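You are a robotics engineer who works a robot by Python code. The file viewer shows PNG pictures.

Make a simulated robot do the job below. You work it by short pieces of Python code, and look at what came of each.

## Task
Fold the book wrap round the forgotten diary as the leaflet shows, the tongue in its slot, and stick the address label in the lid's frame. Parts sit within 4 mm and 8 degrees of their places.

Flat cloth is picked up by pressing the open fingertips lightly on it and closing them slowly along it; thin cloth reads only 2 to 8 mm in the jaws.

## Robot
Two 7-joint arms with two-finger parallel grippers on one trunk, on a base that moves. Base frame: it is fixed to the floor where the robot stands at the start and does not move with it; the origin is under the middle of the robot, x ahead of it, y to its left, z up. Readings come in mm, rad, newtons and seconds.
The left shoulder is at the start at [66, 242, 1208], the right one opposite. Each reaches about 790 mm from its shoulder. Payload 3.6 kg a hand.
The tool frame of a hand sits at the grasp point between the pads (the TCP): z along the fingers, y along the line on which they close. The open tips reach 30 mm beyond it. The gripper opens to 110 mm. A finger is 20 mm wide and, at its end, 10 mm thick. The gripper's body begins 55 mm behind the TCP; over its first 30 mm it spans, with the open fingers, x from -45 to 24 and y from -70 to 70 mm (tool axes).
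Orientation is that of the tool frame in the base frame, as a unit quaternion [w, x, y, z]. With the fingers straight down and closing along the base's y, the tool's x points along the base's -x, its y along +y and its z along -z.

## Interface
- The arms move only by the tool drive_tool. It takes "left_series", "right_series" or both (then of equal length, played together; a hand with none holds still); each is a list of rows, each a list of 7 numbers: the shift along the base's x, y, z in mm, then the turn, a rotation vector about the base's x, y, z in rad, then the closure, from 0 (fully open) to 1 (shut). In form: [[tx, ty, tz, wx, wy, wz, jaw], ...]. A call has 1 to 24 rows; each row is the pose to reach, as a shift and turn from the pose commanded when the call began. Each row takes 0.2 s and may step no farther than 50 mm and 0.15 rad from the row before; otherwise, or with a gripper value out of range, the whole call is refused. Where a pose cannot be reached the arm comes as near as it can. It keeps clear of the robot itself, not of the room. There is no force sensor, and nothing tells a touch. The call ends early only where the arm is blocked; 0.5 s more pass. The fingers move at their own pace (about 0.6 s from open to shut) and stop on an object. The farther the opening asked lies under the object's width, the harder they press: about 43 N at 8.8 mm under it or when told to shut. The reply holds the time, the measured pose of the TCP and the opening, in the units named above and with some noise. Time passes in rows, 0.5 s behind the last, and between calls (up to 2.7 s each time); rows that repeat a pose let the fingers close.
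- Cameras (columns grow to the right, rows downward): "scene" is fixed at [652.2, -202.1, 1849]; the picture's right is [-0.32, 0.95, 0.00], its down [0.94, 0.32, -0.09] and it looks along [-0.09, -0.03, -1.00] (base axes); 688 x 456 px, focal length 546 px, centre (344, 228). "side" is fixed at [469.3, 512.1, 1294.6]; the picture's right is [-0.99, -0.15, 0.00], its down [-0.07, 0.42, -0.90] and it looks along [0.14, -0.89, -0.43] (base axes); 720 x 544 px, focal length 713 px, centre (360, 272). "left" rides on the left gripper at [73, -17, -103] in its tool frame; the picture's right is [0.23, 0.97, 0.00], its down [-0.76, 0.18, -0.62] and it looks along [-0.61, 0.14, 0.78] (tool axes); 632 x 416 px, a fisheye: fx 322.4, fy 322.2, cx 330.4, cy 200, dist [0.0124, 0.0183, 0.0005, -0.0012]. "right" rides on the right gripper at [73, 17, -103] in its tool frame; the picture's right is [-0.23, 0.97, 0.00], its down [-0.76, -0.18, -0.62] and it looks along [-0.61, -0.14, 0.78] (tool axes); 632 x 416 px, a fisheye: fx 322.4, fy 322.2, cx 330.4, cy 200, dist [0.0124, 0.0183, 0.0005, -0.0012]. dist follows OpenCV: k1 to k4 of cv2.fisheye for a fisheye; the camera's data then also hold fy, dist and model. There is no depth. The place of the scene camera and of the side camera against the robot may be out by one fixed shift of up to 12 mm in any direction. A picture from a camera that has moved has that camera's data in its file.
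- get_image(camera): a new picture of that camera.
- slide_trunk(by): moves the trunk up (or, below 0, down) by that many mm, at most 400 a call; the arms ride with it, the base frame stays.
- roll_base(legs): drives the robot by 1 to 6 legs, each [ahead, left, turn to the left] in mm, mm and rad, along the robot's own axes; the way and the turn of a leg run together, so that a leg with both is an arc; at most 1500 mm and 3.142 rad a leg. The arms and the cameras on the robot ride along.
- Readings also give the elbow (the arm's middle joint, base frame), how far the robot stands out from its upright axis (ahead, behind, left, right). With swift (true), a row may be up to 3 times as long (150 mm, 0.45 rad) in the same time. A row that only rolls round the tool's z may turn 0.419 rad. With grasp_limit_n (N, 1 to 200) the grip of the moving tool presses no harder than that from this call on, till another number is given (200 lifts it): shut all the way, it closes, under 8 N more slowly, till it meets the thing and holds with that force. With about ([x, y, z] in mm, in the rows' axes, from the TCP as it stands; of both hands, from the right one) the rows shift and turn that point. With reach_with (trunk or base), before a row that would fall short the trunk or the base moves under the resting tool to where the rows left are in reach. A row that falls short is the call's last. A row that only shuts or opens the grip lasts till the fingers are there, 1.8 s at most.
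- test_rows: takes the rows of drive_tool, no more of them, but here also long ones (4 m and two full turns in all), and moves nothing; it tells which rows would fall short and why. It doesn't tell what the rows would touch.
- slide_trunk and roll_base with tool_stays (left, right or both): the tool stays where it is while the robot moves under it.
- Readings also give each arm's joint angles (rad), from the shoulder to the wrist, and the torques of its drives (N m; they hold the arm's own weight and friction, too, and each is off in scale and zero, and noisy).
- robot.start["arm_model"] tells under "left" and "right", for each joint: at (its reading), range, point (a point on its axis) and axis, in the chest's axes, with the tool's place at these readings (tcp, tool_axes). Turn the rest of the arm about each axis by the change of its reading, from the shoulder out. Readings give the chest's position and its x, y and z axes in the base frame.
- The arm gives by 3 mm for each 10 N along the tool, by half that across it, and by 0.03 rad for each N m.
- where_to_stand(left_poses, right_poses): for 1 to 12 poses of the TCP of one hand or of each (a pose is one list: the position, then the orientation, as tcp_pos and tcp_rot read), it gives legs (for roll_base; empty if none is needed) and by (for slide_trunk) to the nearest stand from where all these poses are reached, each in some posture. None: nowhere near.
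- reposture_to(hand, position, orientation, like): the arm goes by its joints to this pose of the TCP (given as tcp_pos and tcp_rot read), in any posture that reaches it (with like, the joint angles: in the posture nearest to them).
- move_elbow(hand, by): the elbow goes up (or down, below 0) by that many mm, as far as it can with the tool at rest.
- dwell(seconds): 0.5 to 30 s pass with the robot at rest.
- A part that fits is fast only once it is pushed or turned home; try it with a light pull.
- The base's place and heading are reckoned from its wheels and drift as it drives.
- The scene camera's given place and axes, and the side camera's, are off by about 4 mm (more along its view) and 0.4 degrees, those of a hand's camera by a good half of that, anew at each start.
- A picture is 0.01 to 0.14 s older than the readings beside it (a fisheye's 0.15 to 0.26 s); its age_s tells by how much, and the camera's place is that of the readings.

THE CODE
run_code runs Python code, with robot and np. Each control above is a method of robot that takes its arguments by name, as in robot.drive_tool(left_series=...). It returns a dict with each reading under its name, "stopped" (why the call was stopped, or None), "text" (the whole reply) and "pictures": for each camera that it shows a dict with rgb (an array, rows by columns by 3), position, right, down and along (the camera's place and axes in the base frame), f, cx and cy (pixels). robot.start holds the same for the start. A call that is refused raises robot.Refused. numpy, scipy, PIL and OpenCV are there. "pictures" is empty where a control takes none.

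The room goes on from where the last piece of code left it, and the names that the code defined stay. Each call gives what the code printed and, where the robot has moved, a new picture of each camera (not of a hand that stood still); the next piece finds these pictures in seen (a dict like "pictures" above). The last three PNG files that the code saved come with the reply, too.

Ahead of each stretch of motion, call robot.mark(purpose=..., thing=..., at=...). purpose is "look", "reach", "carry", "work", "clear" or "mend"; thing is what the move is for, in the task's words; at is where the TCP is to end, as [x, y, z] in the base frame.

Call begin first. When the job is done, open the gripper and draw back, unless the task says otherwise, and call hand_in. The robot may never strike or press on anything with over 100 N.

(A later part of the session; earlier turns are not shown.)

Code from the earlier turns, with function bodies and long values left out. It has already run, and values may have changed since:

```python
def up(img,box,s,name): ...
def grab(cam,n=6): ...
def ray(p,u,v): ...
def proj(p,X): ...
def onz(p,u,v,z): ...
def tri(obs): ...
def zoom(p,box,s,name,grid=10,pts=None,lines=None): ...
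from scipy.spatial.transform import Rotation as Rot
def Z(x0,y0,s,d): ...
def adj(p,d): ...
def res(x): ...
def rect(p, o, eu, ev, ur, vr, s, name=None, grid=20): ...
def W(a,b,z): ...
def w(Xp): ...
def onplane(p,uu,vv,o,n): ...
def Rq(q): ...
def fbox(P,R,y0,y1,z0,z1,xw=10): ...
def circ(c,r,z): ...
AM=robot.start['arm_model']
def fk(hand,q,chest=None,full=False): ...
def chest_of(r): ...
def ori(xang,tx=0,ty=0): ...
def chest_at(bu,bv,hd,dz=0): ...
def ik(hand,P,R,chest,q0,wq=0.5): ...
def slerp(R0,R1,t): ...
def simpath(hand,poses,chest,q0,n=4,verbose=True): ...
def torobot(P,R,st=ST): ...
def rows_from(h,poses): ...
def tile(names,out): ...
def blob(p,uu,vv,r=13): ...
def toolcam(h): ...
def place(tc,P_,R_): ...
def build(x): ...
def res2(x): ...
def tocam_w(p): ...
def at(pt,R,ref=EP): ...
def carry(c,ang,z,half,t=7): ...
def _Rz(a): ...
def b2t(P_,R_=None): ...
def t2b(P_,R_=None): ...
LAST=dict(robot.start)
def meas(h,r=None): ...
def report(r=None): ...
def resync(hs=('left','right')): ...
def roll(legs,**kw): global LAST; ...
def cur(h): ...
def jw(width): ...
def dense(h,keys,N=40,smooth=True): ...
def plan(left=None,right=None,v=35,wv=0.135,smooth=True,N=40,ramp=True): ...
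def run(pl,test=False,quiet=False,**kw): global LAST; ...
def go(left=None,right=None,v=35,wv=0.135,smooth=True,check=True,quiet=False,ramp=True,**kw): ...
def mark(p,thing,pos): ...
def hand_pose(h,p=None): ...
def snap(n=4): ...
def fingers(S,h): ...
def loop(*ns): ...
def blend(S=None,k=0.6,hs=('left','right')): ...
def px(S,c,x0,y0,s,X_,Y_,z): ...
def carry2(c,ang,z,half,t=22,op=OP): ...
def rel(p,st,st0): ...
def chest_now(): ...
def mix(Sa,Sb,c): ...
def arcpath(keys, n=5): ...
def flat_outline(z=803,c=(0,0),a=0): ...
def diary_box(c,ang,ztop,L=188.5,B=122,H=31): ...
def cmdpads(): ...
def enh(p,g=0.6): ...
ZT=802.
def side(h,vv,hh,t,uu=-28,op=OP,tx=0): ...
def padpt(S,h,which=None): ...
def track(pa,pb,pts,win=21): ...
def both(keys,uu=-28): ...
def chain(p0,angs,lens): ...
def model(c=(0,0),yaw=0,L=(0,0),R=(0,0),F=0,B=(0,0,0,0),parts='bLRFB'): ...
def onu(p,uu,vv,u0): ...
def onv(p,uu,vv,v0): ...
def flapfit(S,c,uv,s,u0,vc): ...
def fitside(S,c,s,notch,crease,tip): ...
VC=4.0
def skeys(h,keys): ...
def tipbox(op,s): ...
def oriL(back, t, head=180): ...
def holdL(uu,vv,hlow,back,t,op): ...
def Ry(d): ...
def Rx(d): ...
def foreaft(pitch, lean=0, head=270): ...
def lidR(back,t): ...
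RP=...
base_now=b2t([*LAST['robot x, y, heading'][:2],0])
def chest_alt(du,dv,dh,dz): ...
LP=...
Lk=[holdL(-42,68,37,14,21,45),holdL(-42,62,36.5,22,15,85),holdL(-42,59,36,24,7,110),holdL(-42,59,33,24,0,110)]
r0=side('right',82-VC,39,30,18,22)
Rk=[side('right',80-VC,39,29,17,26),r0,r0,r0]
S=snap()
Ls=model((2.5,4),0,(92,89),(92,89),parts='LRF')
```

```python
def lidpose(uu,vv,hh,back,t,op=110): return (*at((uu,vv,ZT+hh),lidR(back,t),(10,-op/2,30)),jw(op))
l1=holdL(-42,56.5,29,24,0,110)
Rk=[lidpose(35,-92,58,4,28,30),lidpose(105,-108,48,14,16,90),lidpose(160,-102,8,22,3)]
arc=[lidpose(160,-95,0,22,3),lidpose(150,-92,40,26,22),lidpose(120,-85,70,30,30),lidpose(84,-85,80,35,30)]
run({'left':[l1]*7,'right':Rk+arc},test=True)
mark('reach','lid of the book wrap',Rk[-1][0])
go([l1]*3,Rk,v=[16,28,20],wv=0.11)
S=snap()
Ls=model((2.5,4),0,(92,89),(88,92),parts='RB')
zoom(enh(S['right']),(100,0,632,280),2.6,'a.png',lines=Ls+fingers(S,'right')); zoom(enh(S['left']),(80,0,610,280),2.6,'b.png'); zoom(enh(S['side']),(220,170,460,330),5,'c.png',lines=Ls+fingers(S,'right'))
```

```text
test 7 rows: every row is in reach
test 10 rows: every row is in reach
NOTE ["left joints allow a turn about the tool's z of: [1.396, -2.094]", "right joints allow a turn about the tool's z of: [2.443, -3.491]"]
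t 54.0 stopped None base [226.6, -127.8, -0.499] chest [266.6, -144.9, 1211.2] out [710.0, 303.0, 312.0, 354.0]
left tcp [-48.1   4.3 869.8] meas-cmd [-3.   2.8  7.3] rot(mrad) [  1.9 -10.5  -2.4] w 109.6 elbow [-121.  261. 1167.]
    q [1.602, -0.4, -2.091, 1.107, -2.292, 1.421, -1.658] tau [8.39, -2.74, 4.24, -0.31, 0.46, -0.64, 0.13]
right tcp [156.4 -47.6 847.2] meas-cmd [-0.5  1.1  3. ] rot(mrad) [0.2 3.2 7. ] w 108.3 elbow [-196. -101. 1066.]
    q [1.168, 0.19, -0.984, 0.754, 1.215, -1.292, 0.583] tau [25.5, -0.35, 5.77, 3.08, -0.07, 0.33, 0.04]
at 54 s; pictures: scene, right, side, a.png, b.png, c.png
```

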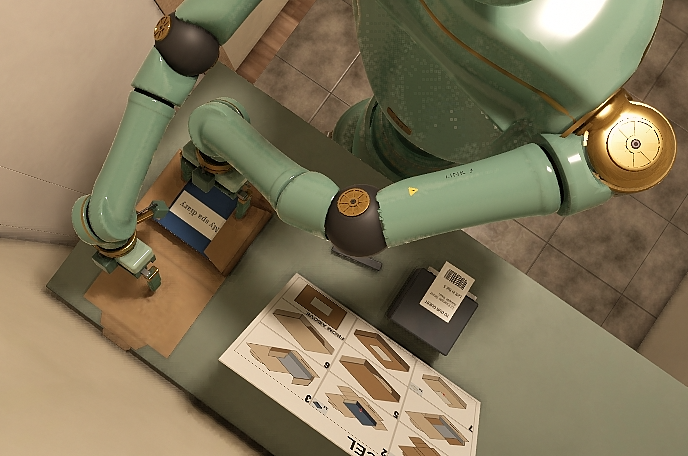

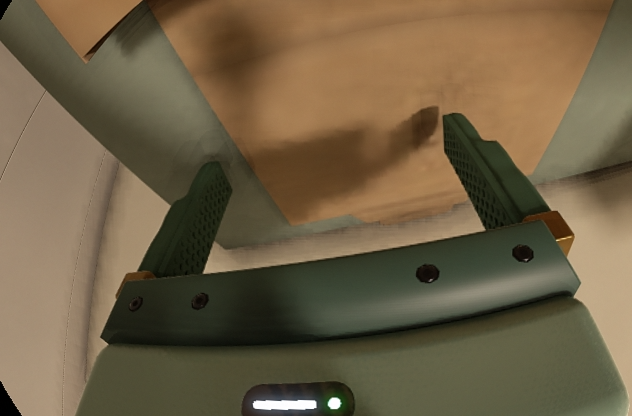

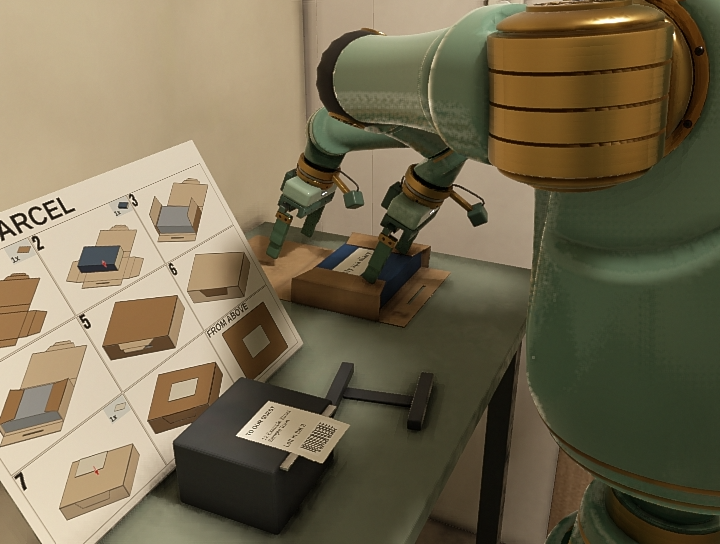

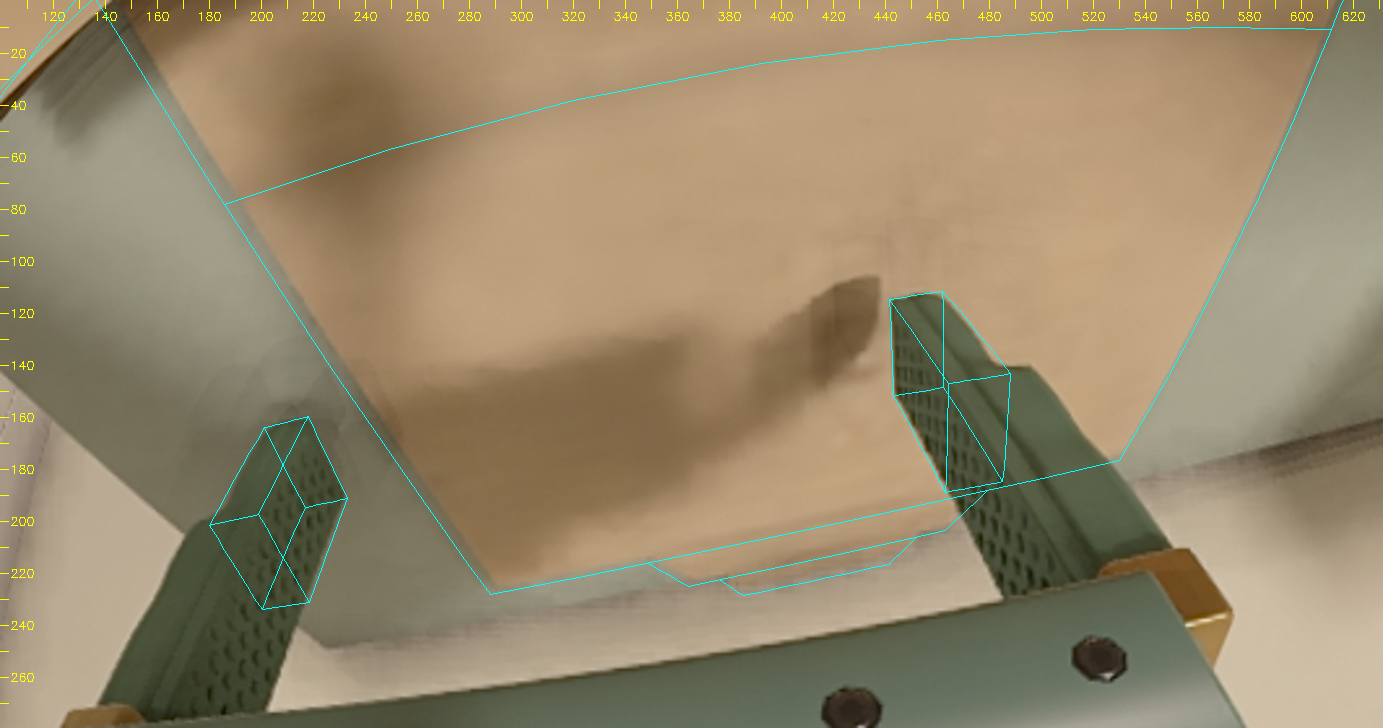

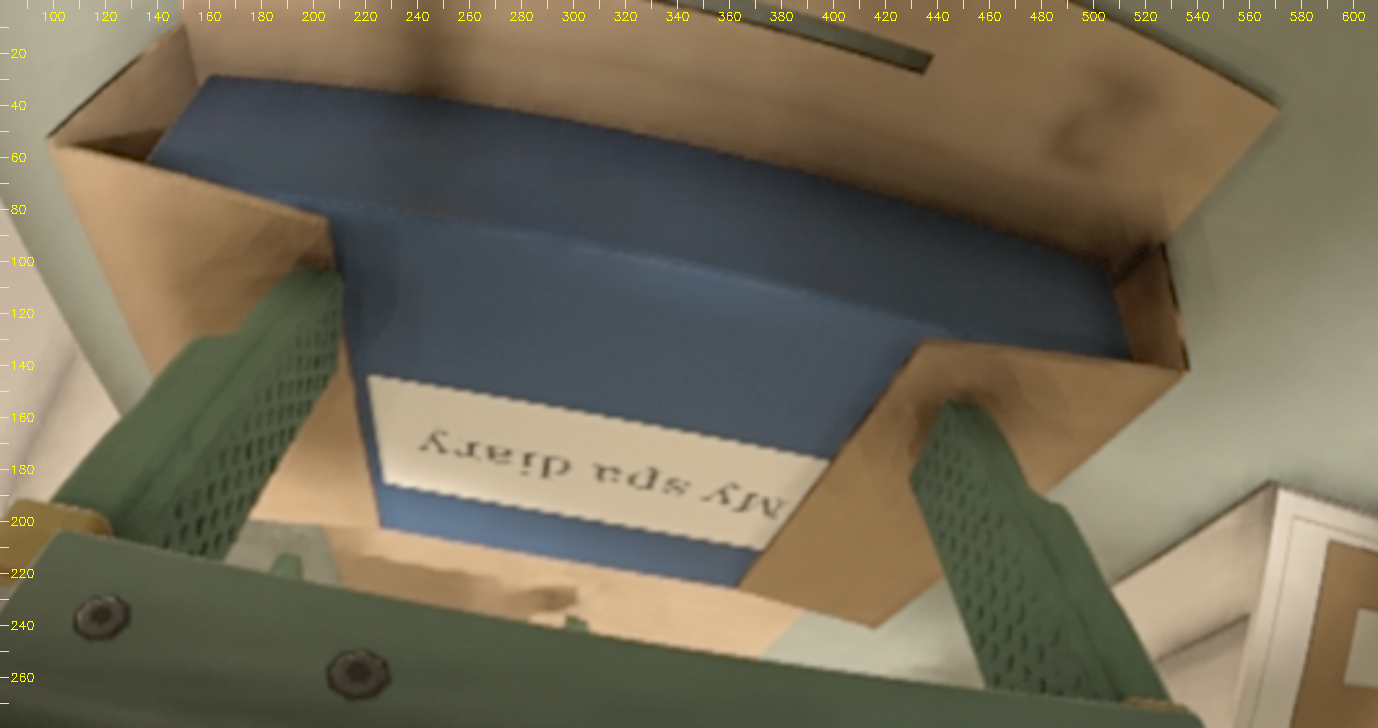

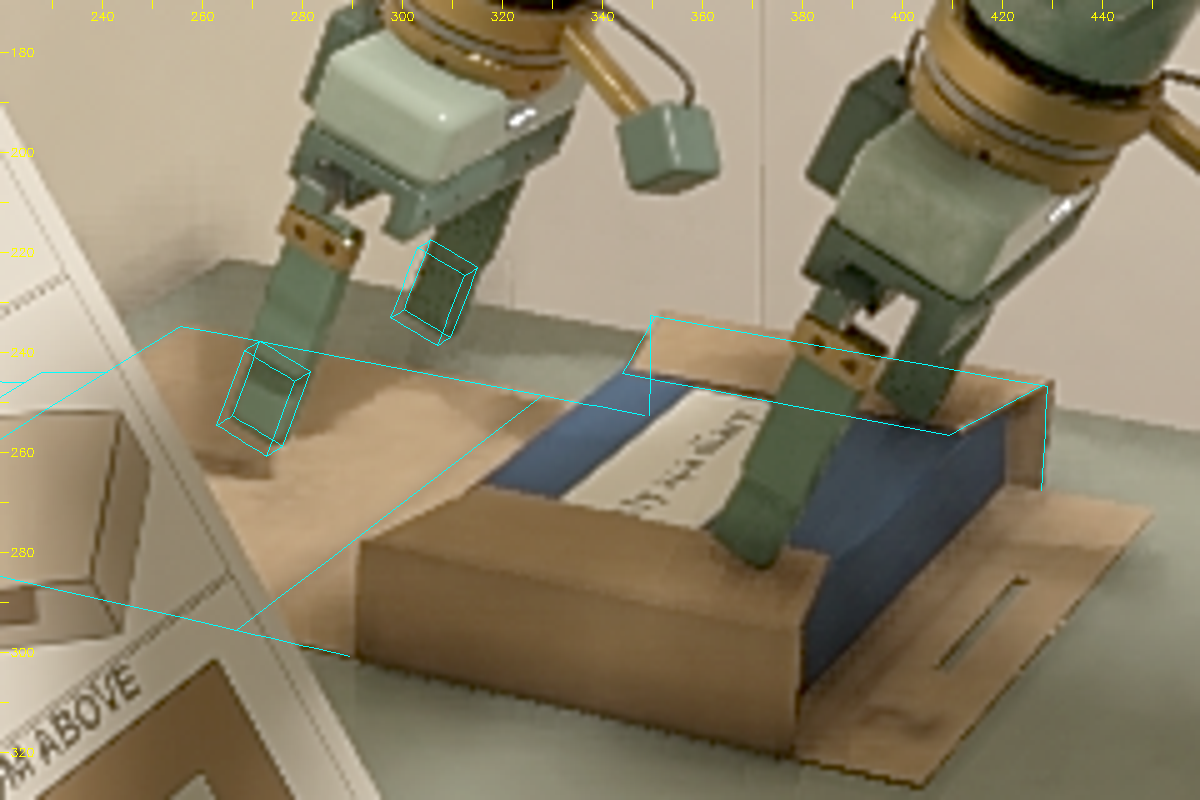

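```python
P_,R_=S['right']['hp']; pad=P_+R_@[10,-S['right']['wd']/2,30]
e1=px(S,'right',100,0,2.6,340,362,803); print(pad,e1,px(S,'right',100,0,2.6,232,200,803),px(S,'right',100,0,2.6,495,587,803))
eR_=-102+(e1[1]-pad[1])+0.85; print(eR_)   # jaws were still opening the last 1.7 mm
Sa=S
mark('work','lid of the book wrap',arc[-1][0])
go(None,[lidpose(160,eR_-2.5,2,22,3),lidpose(160,eR_-2.5,-5.5,22,3),lidpose(160,eR_+3.5,-5.5,22,3)],v=[6,4,2],check=False,smooth=False)
S=snap()
zoom(enh(S['right']),(160,90,300,220),8,'a.png',lines=fingers(S,'right')); zoom(mix(Sa,S,'left'),(80,0,610,280),2,'b.png')
```

```text
[ 160.1 -100.7  811.9] [157.2 -93.1 803. ] [115.3 -93.7 803. ] [260.5 -92.5 803. ]
-93.53193916381927
NOTE ["right joints allow a turn about the tool's z of: [1.745, -3.491]"]
t 55.7 stopped None base [226.6, -127.9, -0.499] chest [266.1, -145.1, 1211.3] out [707.0, 303.0, 312.0, 344.0]
left tcp [-48.2   4.2 869.8] meas-cmd [-3.1  2.7  7.3] rot(mrad) [  1.8 -12.9  -0.7] w 110.2 elbow [-121.  261. 1167.]
    q [1.602, -0.4, -2.093, 1.107, -2.293, 1.421, -1.656] tau [8.17, -2.82, 4.4, 0.71, 0.5, -0.82, 0.11]
right tcp [155.5 -39.7 833.4] meas-cmd [-1.5 -3.1  2.7] rot(mrad) [-16.4   0.4  -0.6] w 109.0 elbow [-194.  -91. 1067.]
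    q [1.159, 0.161, -1.0, 0.721, 1.171, -1.26, 0.597] tau [20.47, -3.34, 4.27, 3.49, 1.56, 0.91, 0.16]
at 56 s; pictures: scene, right, side, a.png, b.png
```

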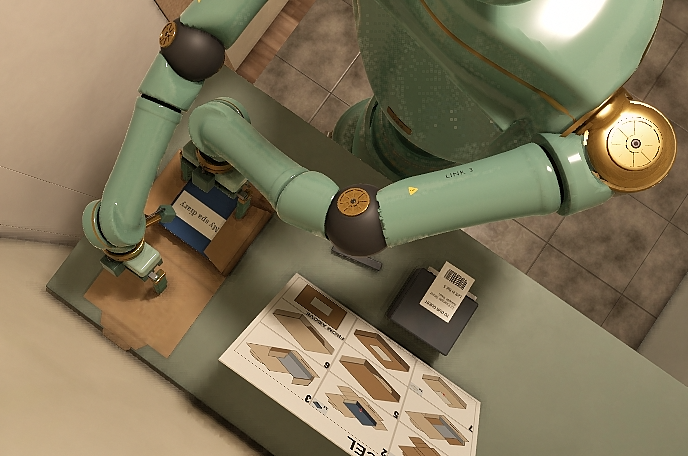

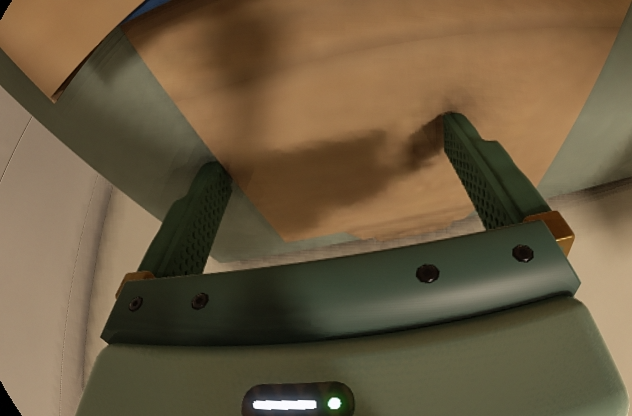

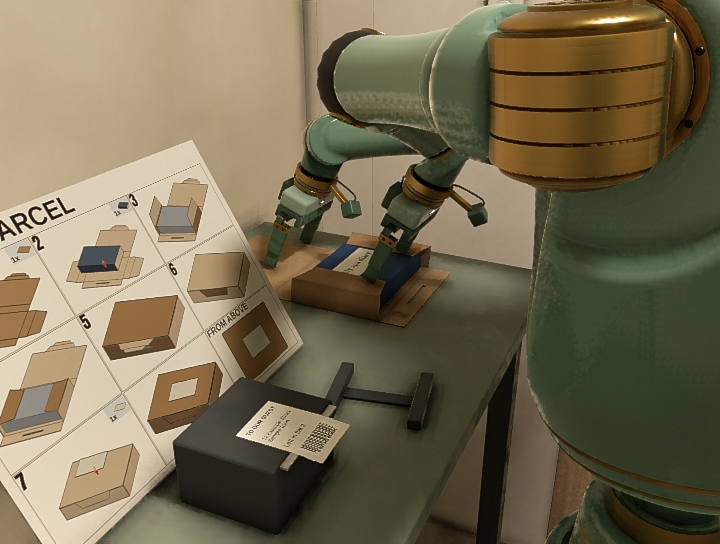

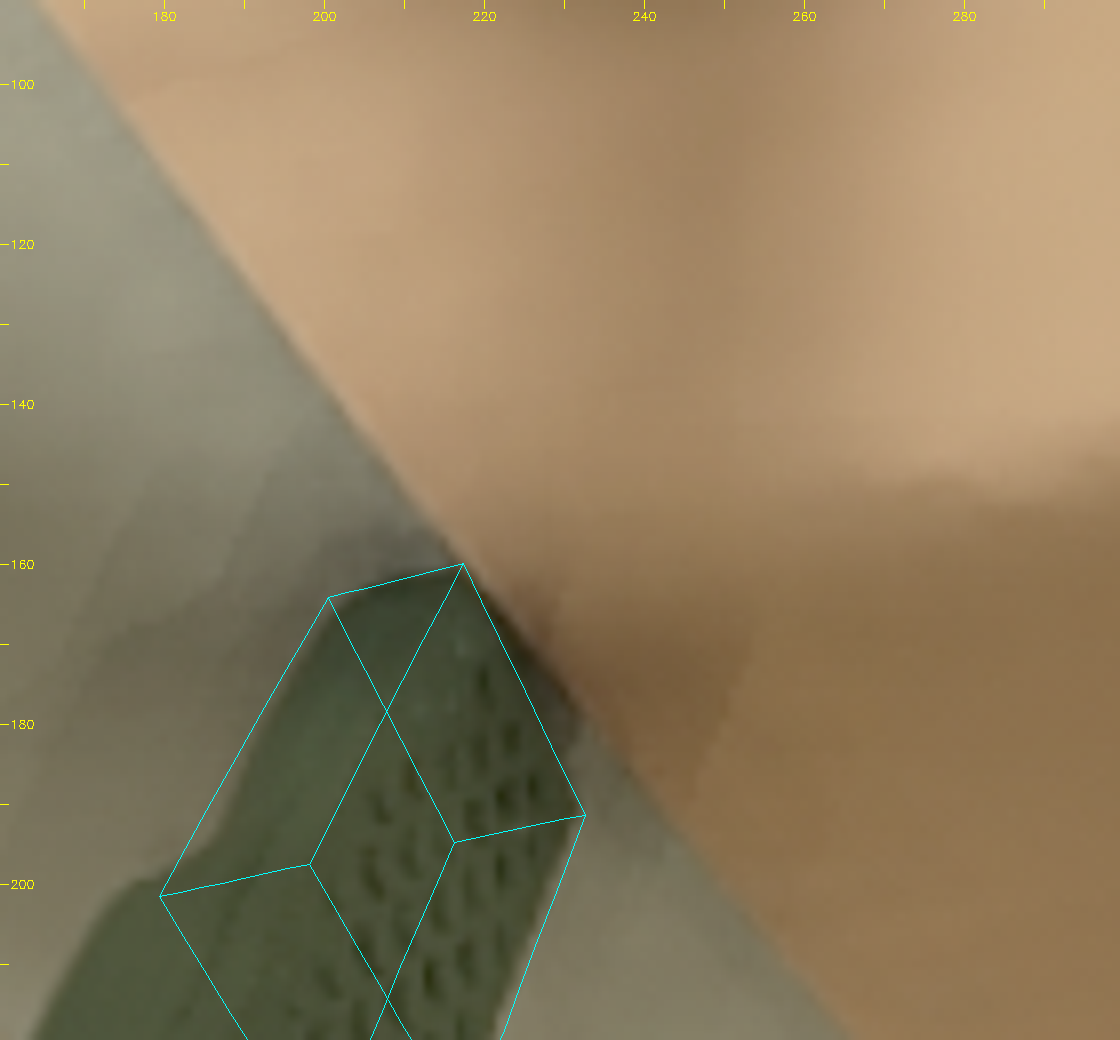

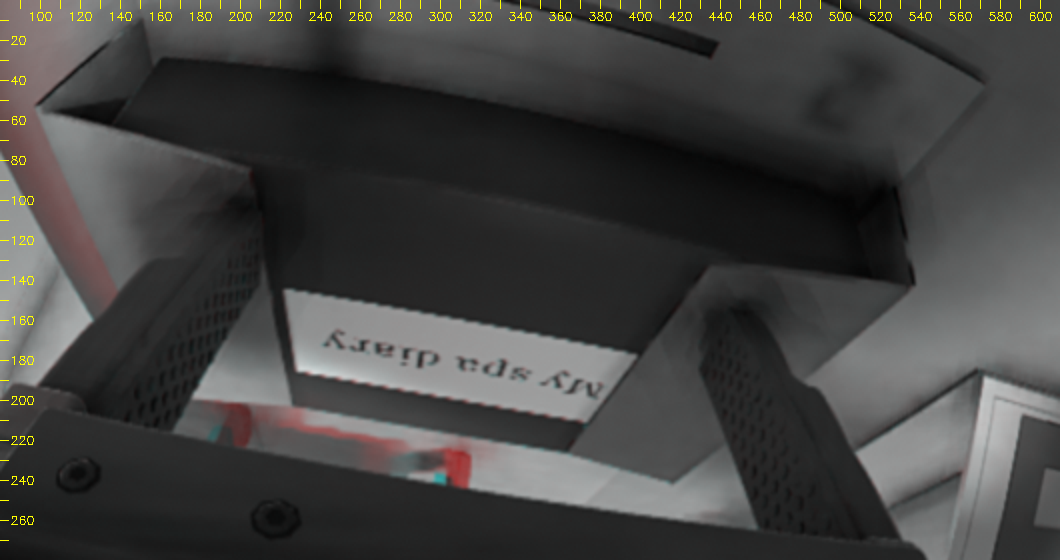

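```python
Sa=S
go(None,[lidpose(160,eR_+4.5,-5.5,22,3),lidpose(160,eR_+4,-1.5,22,3),lidpose(160,eR_+3.2,4,22,4),lidpose(158.7,eR_+3,14,22,8)],v=[1.5,2,3,5],check=False,smooth=False,ramp=False)
S=snap(2)
zoom(enh(S['right']),(100,0,632,280),2.4,'a.png'); zoom(mix(Sa,S,'left'),(80,0,610,280),2,'b.png'); zoom(enh(S['side']),(220,170,460,330),4,'c.png')
```

```text
NOTE ["right joints allow a turn about the tool's z of: [2.443, -3.491]"]
t 57.6 stopped None base [226.6, -127.8, -0.499] chest [266.3, -145.1, 1211.3] out [707.0, 303.0, 312.0, 362.0]
left tcp [-48.5   4.1 869.9] meas-cmd [-3.4  2.6  7.4] rot(mrad) [ 1.  -8.2  9.8] w 110.3 elbow [-123.  263. 1170.]
    q [1.6, -0.403, -2.089, 1.1, -2.288, 1.426, -1.655] tau [8.51, -1.41, 3.65, 0.31, 0.24, -0.76, -0.17]
right tcp [154.7 -39.7 856. ] meas-cmd [0.8 0.5 1.6] rot(mrad) [-2.1 -0.4  7.1] w 108.4 elbow [-199. -107. 1062.]
    q [1.154, 0.211, -0.937, 0.803, 1.283, -1.316, 0.548] tau [25.54, -0.62, 5.89, 2.66, 0.18, 0.38, 0.03]
at 58 s; pictures: scene, right, side, a.png, b.png, c.png
```

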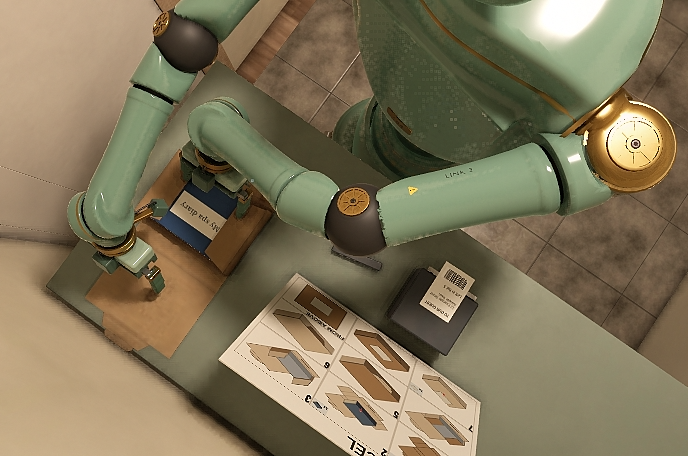

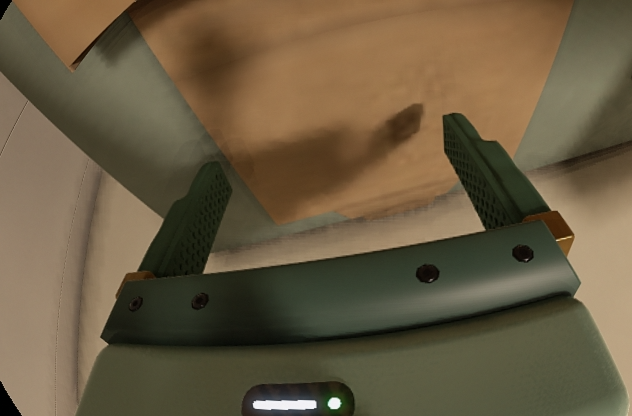

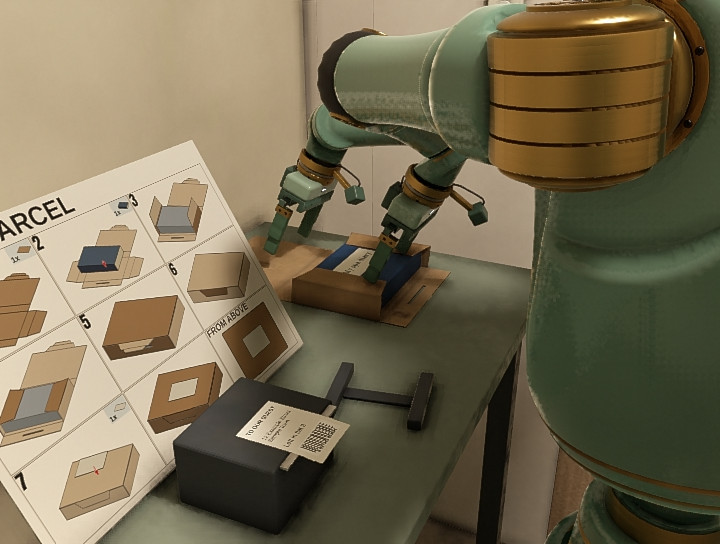

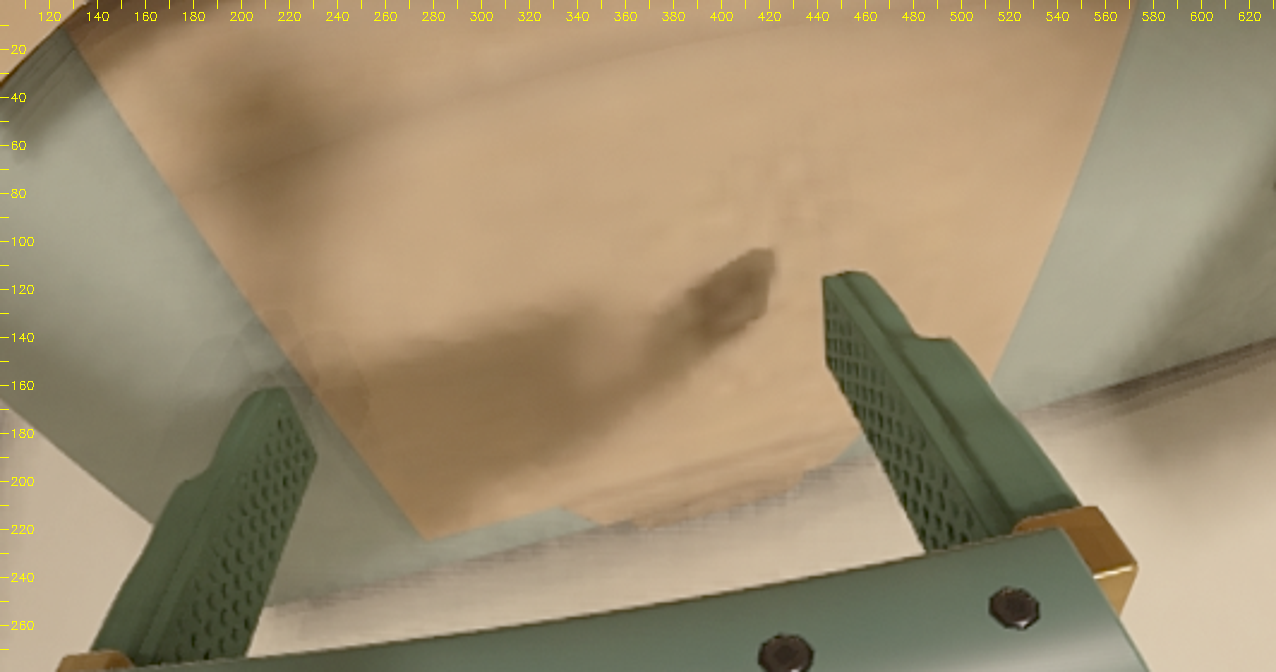

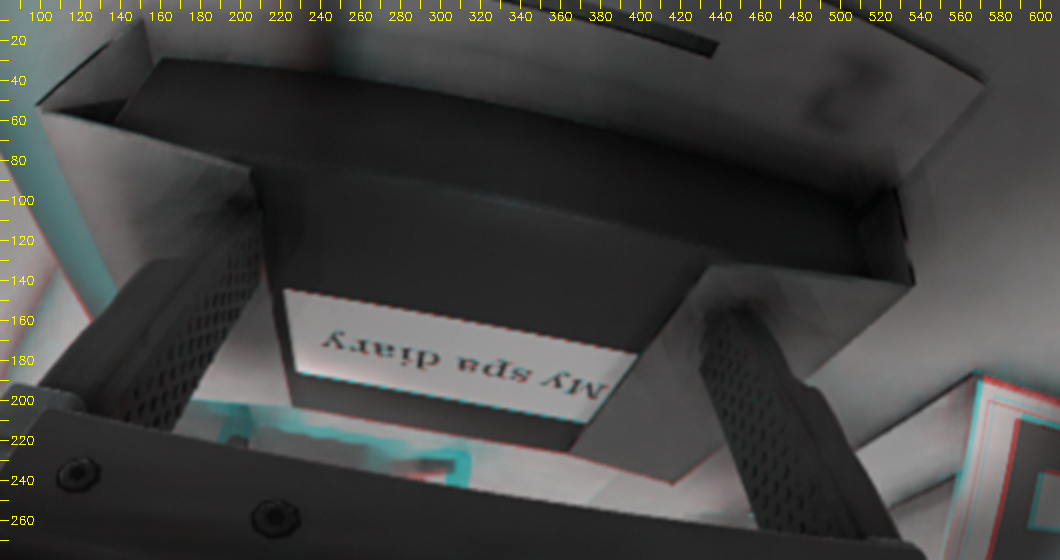

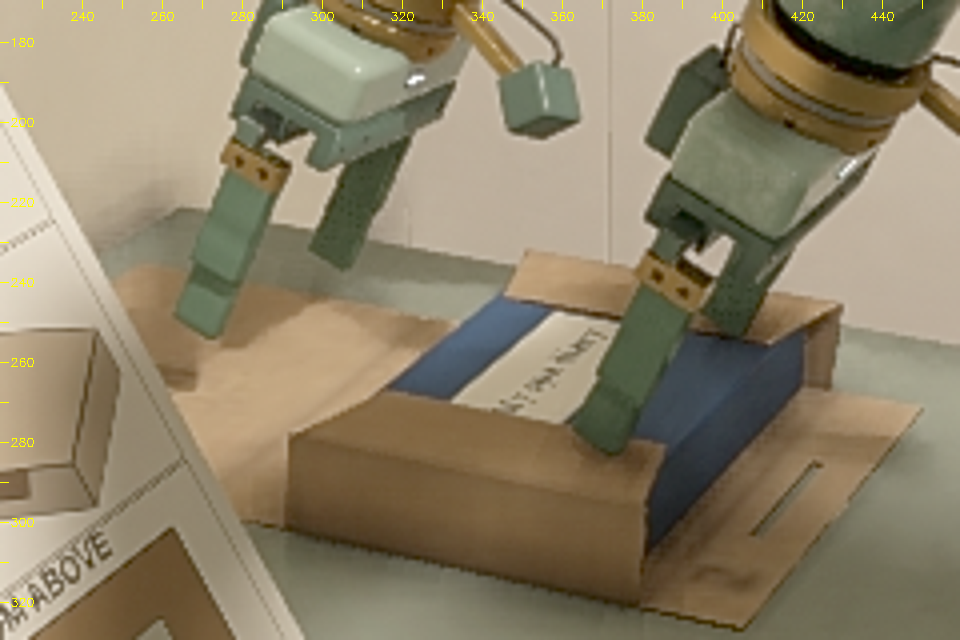

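```python
P_,R_=S['right']['hp']; pad=P_+R_@[10,-S['right']['wd']/2,30]
e1=px(S,'right',100,0,2.4,296,366,803); e0=px(S,'right',100,0,2.4,177,190,803); e2=px(S,'right',100,0,2.4,428,540,803); print(pad,e0,e1,e2)
eR2=eR_+3+(e1[1]-pad[1]); print(eR_,eR2)
l2=holdL(-42,56.5,26,24,0,110)
mark('mend','lid of the book wrap',arc[-1][0])
Rk=[lidpose(158,eR2-2.5,4,20,3),lidpose(158,eR2-2.5,-5.5,20,3),lidpose(158,eR2+4,-5.5,20,3),lidpose(158,eR2+4.3,-1.5,20,3),lidpose(158,eR2+4.8,4,20,4),lidpose(156.7,eR2+5.5,14,20,9)]
go([l2]*6,Rk,v=[6,4,2.2,2,3,5],check=True,smooth=False,ramp=False)
Sa=S; S=snap(2)
zoom(enh(S['right']),(100,0,632,280),2.4,'a.png'); zoom(mix(Sa,S,'left'),(80,0,610,280),2,'b.png'); zoom(enh(S['side']),(220,170,460,330),4,'c.png')
```

```text
[159.9 -89.3 816.8] [116.2 -91.9 803. ] [170.1 -90.9 803. ] [265.1 -87.4 803. ]
-93.53193916381927 -92.16597371044523
test 15 rows: every row is in reach
NOTE ["left joints allow a turn about the tool's z of: [1.222, -4.887]", "right joints allow a turn about the tool's z of: [2.443, -3.491]"]
t 61.0 stopped None base [226.6, -127.8, -0.497] chest [266.2, -143.6, 1209.9] out [704.0, 303.0, 313.0, 354.0]
left tcp [-48.3   4.  869.7] meas-cmd [-3.3  2.5 10.2] rot(mrad) [  2.7 -12.   14.2] w 110.2 elbow [-124.  262. 1167.]
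    q [1.599, -0.407, -2.093, 1.091, -2.288, 1.428, -1.655] tau [5.37, -2.31, 2.39, 0.71, 0.72, -0.84, -0.31]
right tcp [151.6 -35.  856.8] meas-cmd [-1.4  2.   1.5] rot(mrad) [-3.2 -3.7  2.9] w 108.4 elbow [-196. -103. 1066.]
    q [1.164, 0.19, -0.915, 0.761, 1.307, -1.356, 0.538] tau [24.78, -0.35, 5.55, 2.68, 0.12, 0.42, 0.0]
at 61 s; pictures: scene, right, side, a.png, b.png, c.png
```

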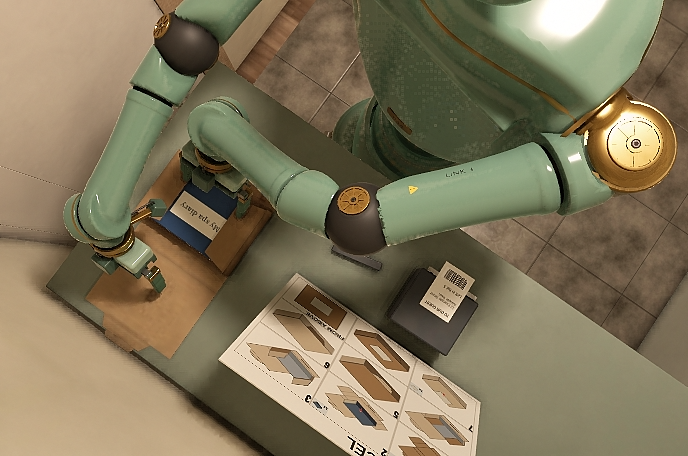

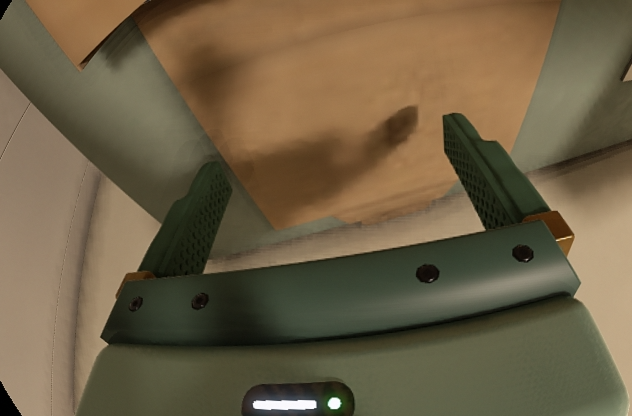

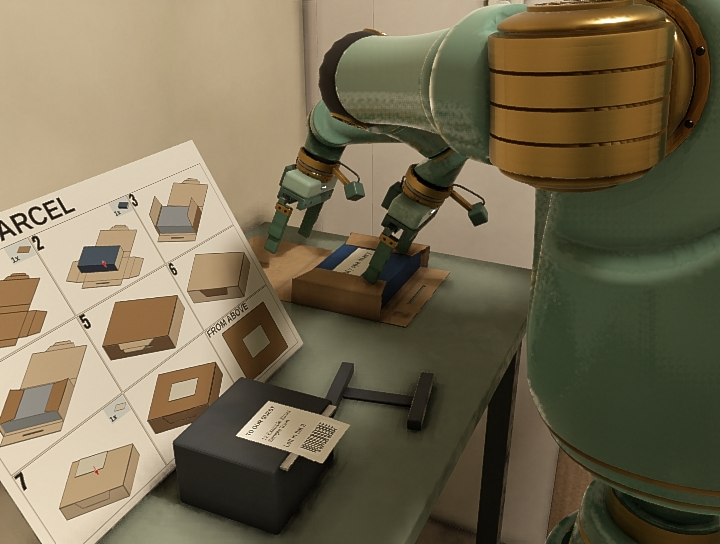

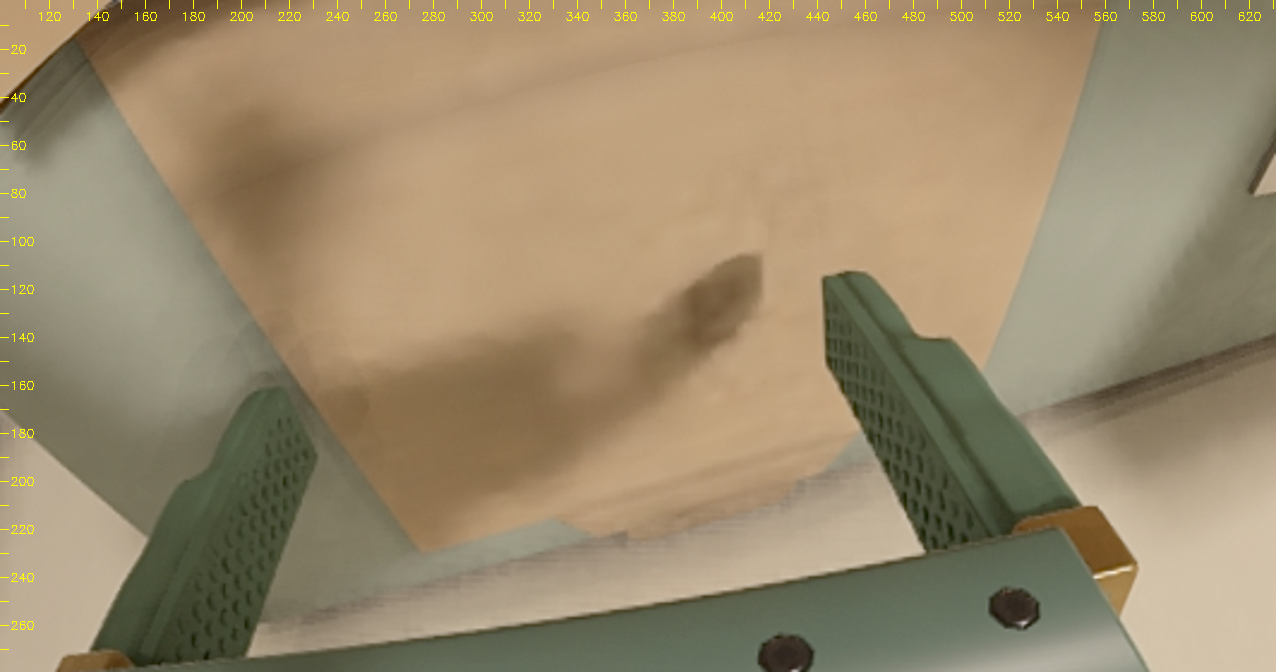

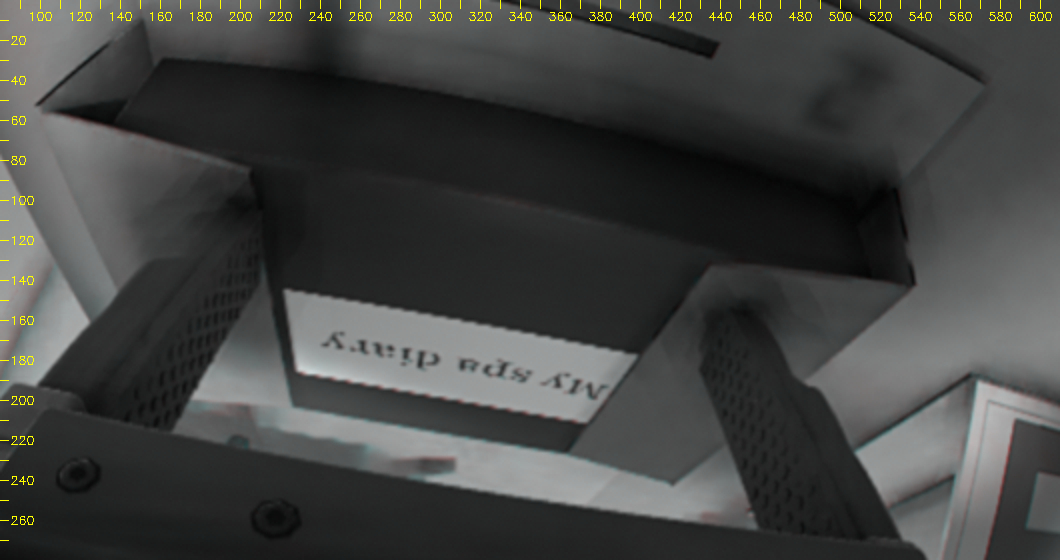

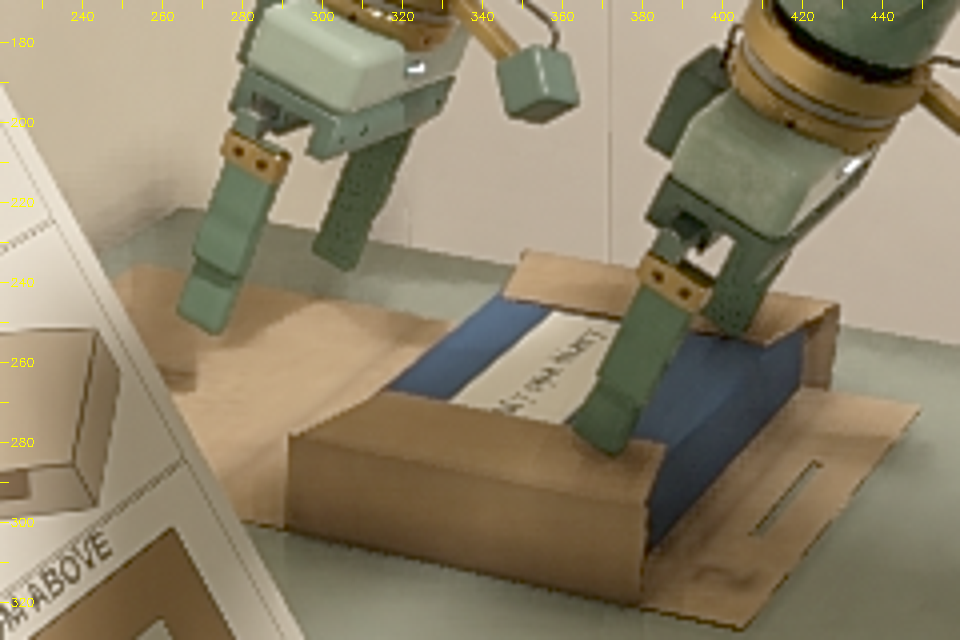

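```python
def lidpose2(uu,vv,hh,back,t,op=70): return (*at((uu,vv,ZT+hh),Rot.from_euler('z',1.3,degrees=True).as_matrix()@lidR(back,t),(0,-op/2,30)),jw(op))
e0=px(S,'right',100,0,2.4,187,215,803); e1=px(S,'right',100,0,2.4,288,368,803); e2=px(S,'right',100,0,2.4,422,552,803)
P_,R_=S['right']['hp']; pad=P_+R_@[10,-S['right']['wd']/2,30]; print(pad,e0,e1,e2,'cmd v',eR2+5.5)
for uu in (108,114,120,126,134):
    for bk in (1,):
        print(uu,bk,end=' '); run({'left':[l2]*3,'right':[lidpose2(135,-96,14,10,5),lidpose2(uu,-95,4,bk,3),lidpose2(uu,-87,-5,bk,3)]},test=True)
```

```text
[156.1 -84.9 817.4] [119.  -89.2 803. ] [165.9 -88.4 803. ] [262.7 -85.7 803. ] cmd v -86.66597371044523
108 1 test 3 rows: every row is in reach
114 1 test 3 rows: right hand would fall short: row 3 (row 3: the arm would meet the other arm; short by 14.0 mm and 0.017 rad; another posture of the arm reaches the last pose; with reach_with the robot looks for a place from which the rows are in reach)
120 1 test 3 rows: right hand would fall short: row 2, 3 (row 2: the arm would meet the other arm; short by 5.0 mm and 0.052 rad; the last pose is in reach with the trunk moved by -100.0 mm; with reach_with the robot looks for a place from which the rows are in reach)
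126 1 test 3 rows: right hand would fall short: row 2, 3 (row 2: the arm would meet the other arm; short by 5.0 mm and 0.07 rad; the last pose is in reach with the trunk moved by -100.0 mm; with reach_with the robot looks for a place from which the rows are in reach)
134 1 test 3 rows: right hand would fall short: row 2, 3 (row 2: the arm is stretched; short by 7.0 mm and 0.087 rad; the last pose is in reach with the trunk moved by -150.0 mm; with reach_with the robot looks for a place from which the rows are in reach)
at 61 s; pictures: scene, side
```

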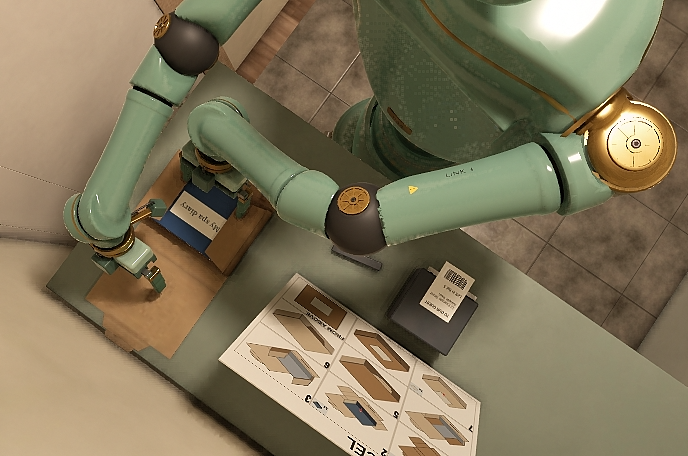

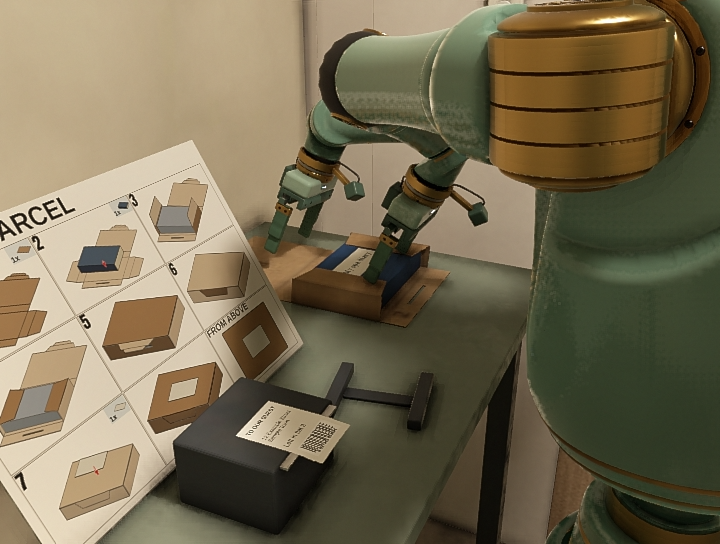

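```python
eR3=eR2+5.5+(e0[1]-0.2-pad[1]); print(eR3)
mark('mend','lid of the book wrap',lidpose2(106,eR3,9,1,10)[0])
Rk=[lidpose2(130,eR3-5,14,9,5),lidpose2(108,eR3-2.5,4,1,3),lidpose2(108,eR3-2.3,-5.5,1,3),lidpose2(108,eR3+3.6,-5.5,1,3)]
go(None,Rk,v=[14,12,4,2],wv=0.08,smooth=False)
Sa=S; S=snap(2)
zoom(enh(S['right']),(190,90,330,220),8,'a.png',lines=fingers(S,'right')); zoom(mix(Sa,S,'left'),(80,0,610,280),2,'b.png')
```

```text
-91.13322816077027
test 11 rows: every row is in reach
NOTE ["right joints allow a turn about the tool's z of: [0.0, -3.491]"]
t 63.5 stopped None base [226.6, -127.9, -0.499] chest [264.1, -144.5, 1211.8] out [687.0, 303.0, 312.0, 317.0]
left tcp [-48.4   3.7 869.7] meas-cmd [-3.4  2.2 10.2] rot(mrad) [  1.1 -14.6  13.6] w 110.2 elbow [-120.  262. 1167.]
    q [1.6, -0.405, -2.093, 1.094, -2.286, 1.426, -1.655] tau [6.86, -4.43, 5.03, 1.84, 0.65, -1.07, -0.14]
right tcp [106.  -58.2 831.7] meas-cmd [-0.7 -4.   3.4] rot(mrad) [-11.8   0.4   0.7] w 71.1 elbow [-175.  -72. 1094.]
    q [1.265, 0.086, -1.047, 0.461, 1.489, -1.634, 0.569] tau [18.66, -5.03, 3.51, 3.37, 2.35, 1.02, 0.03]
at 63 s; pictures: scene, right, side, a.png, b.png
```

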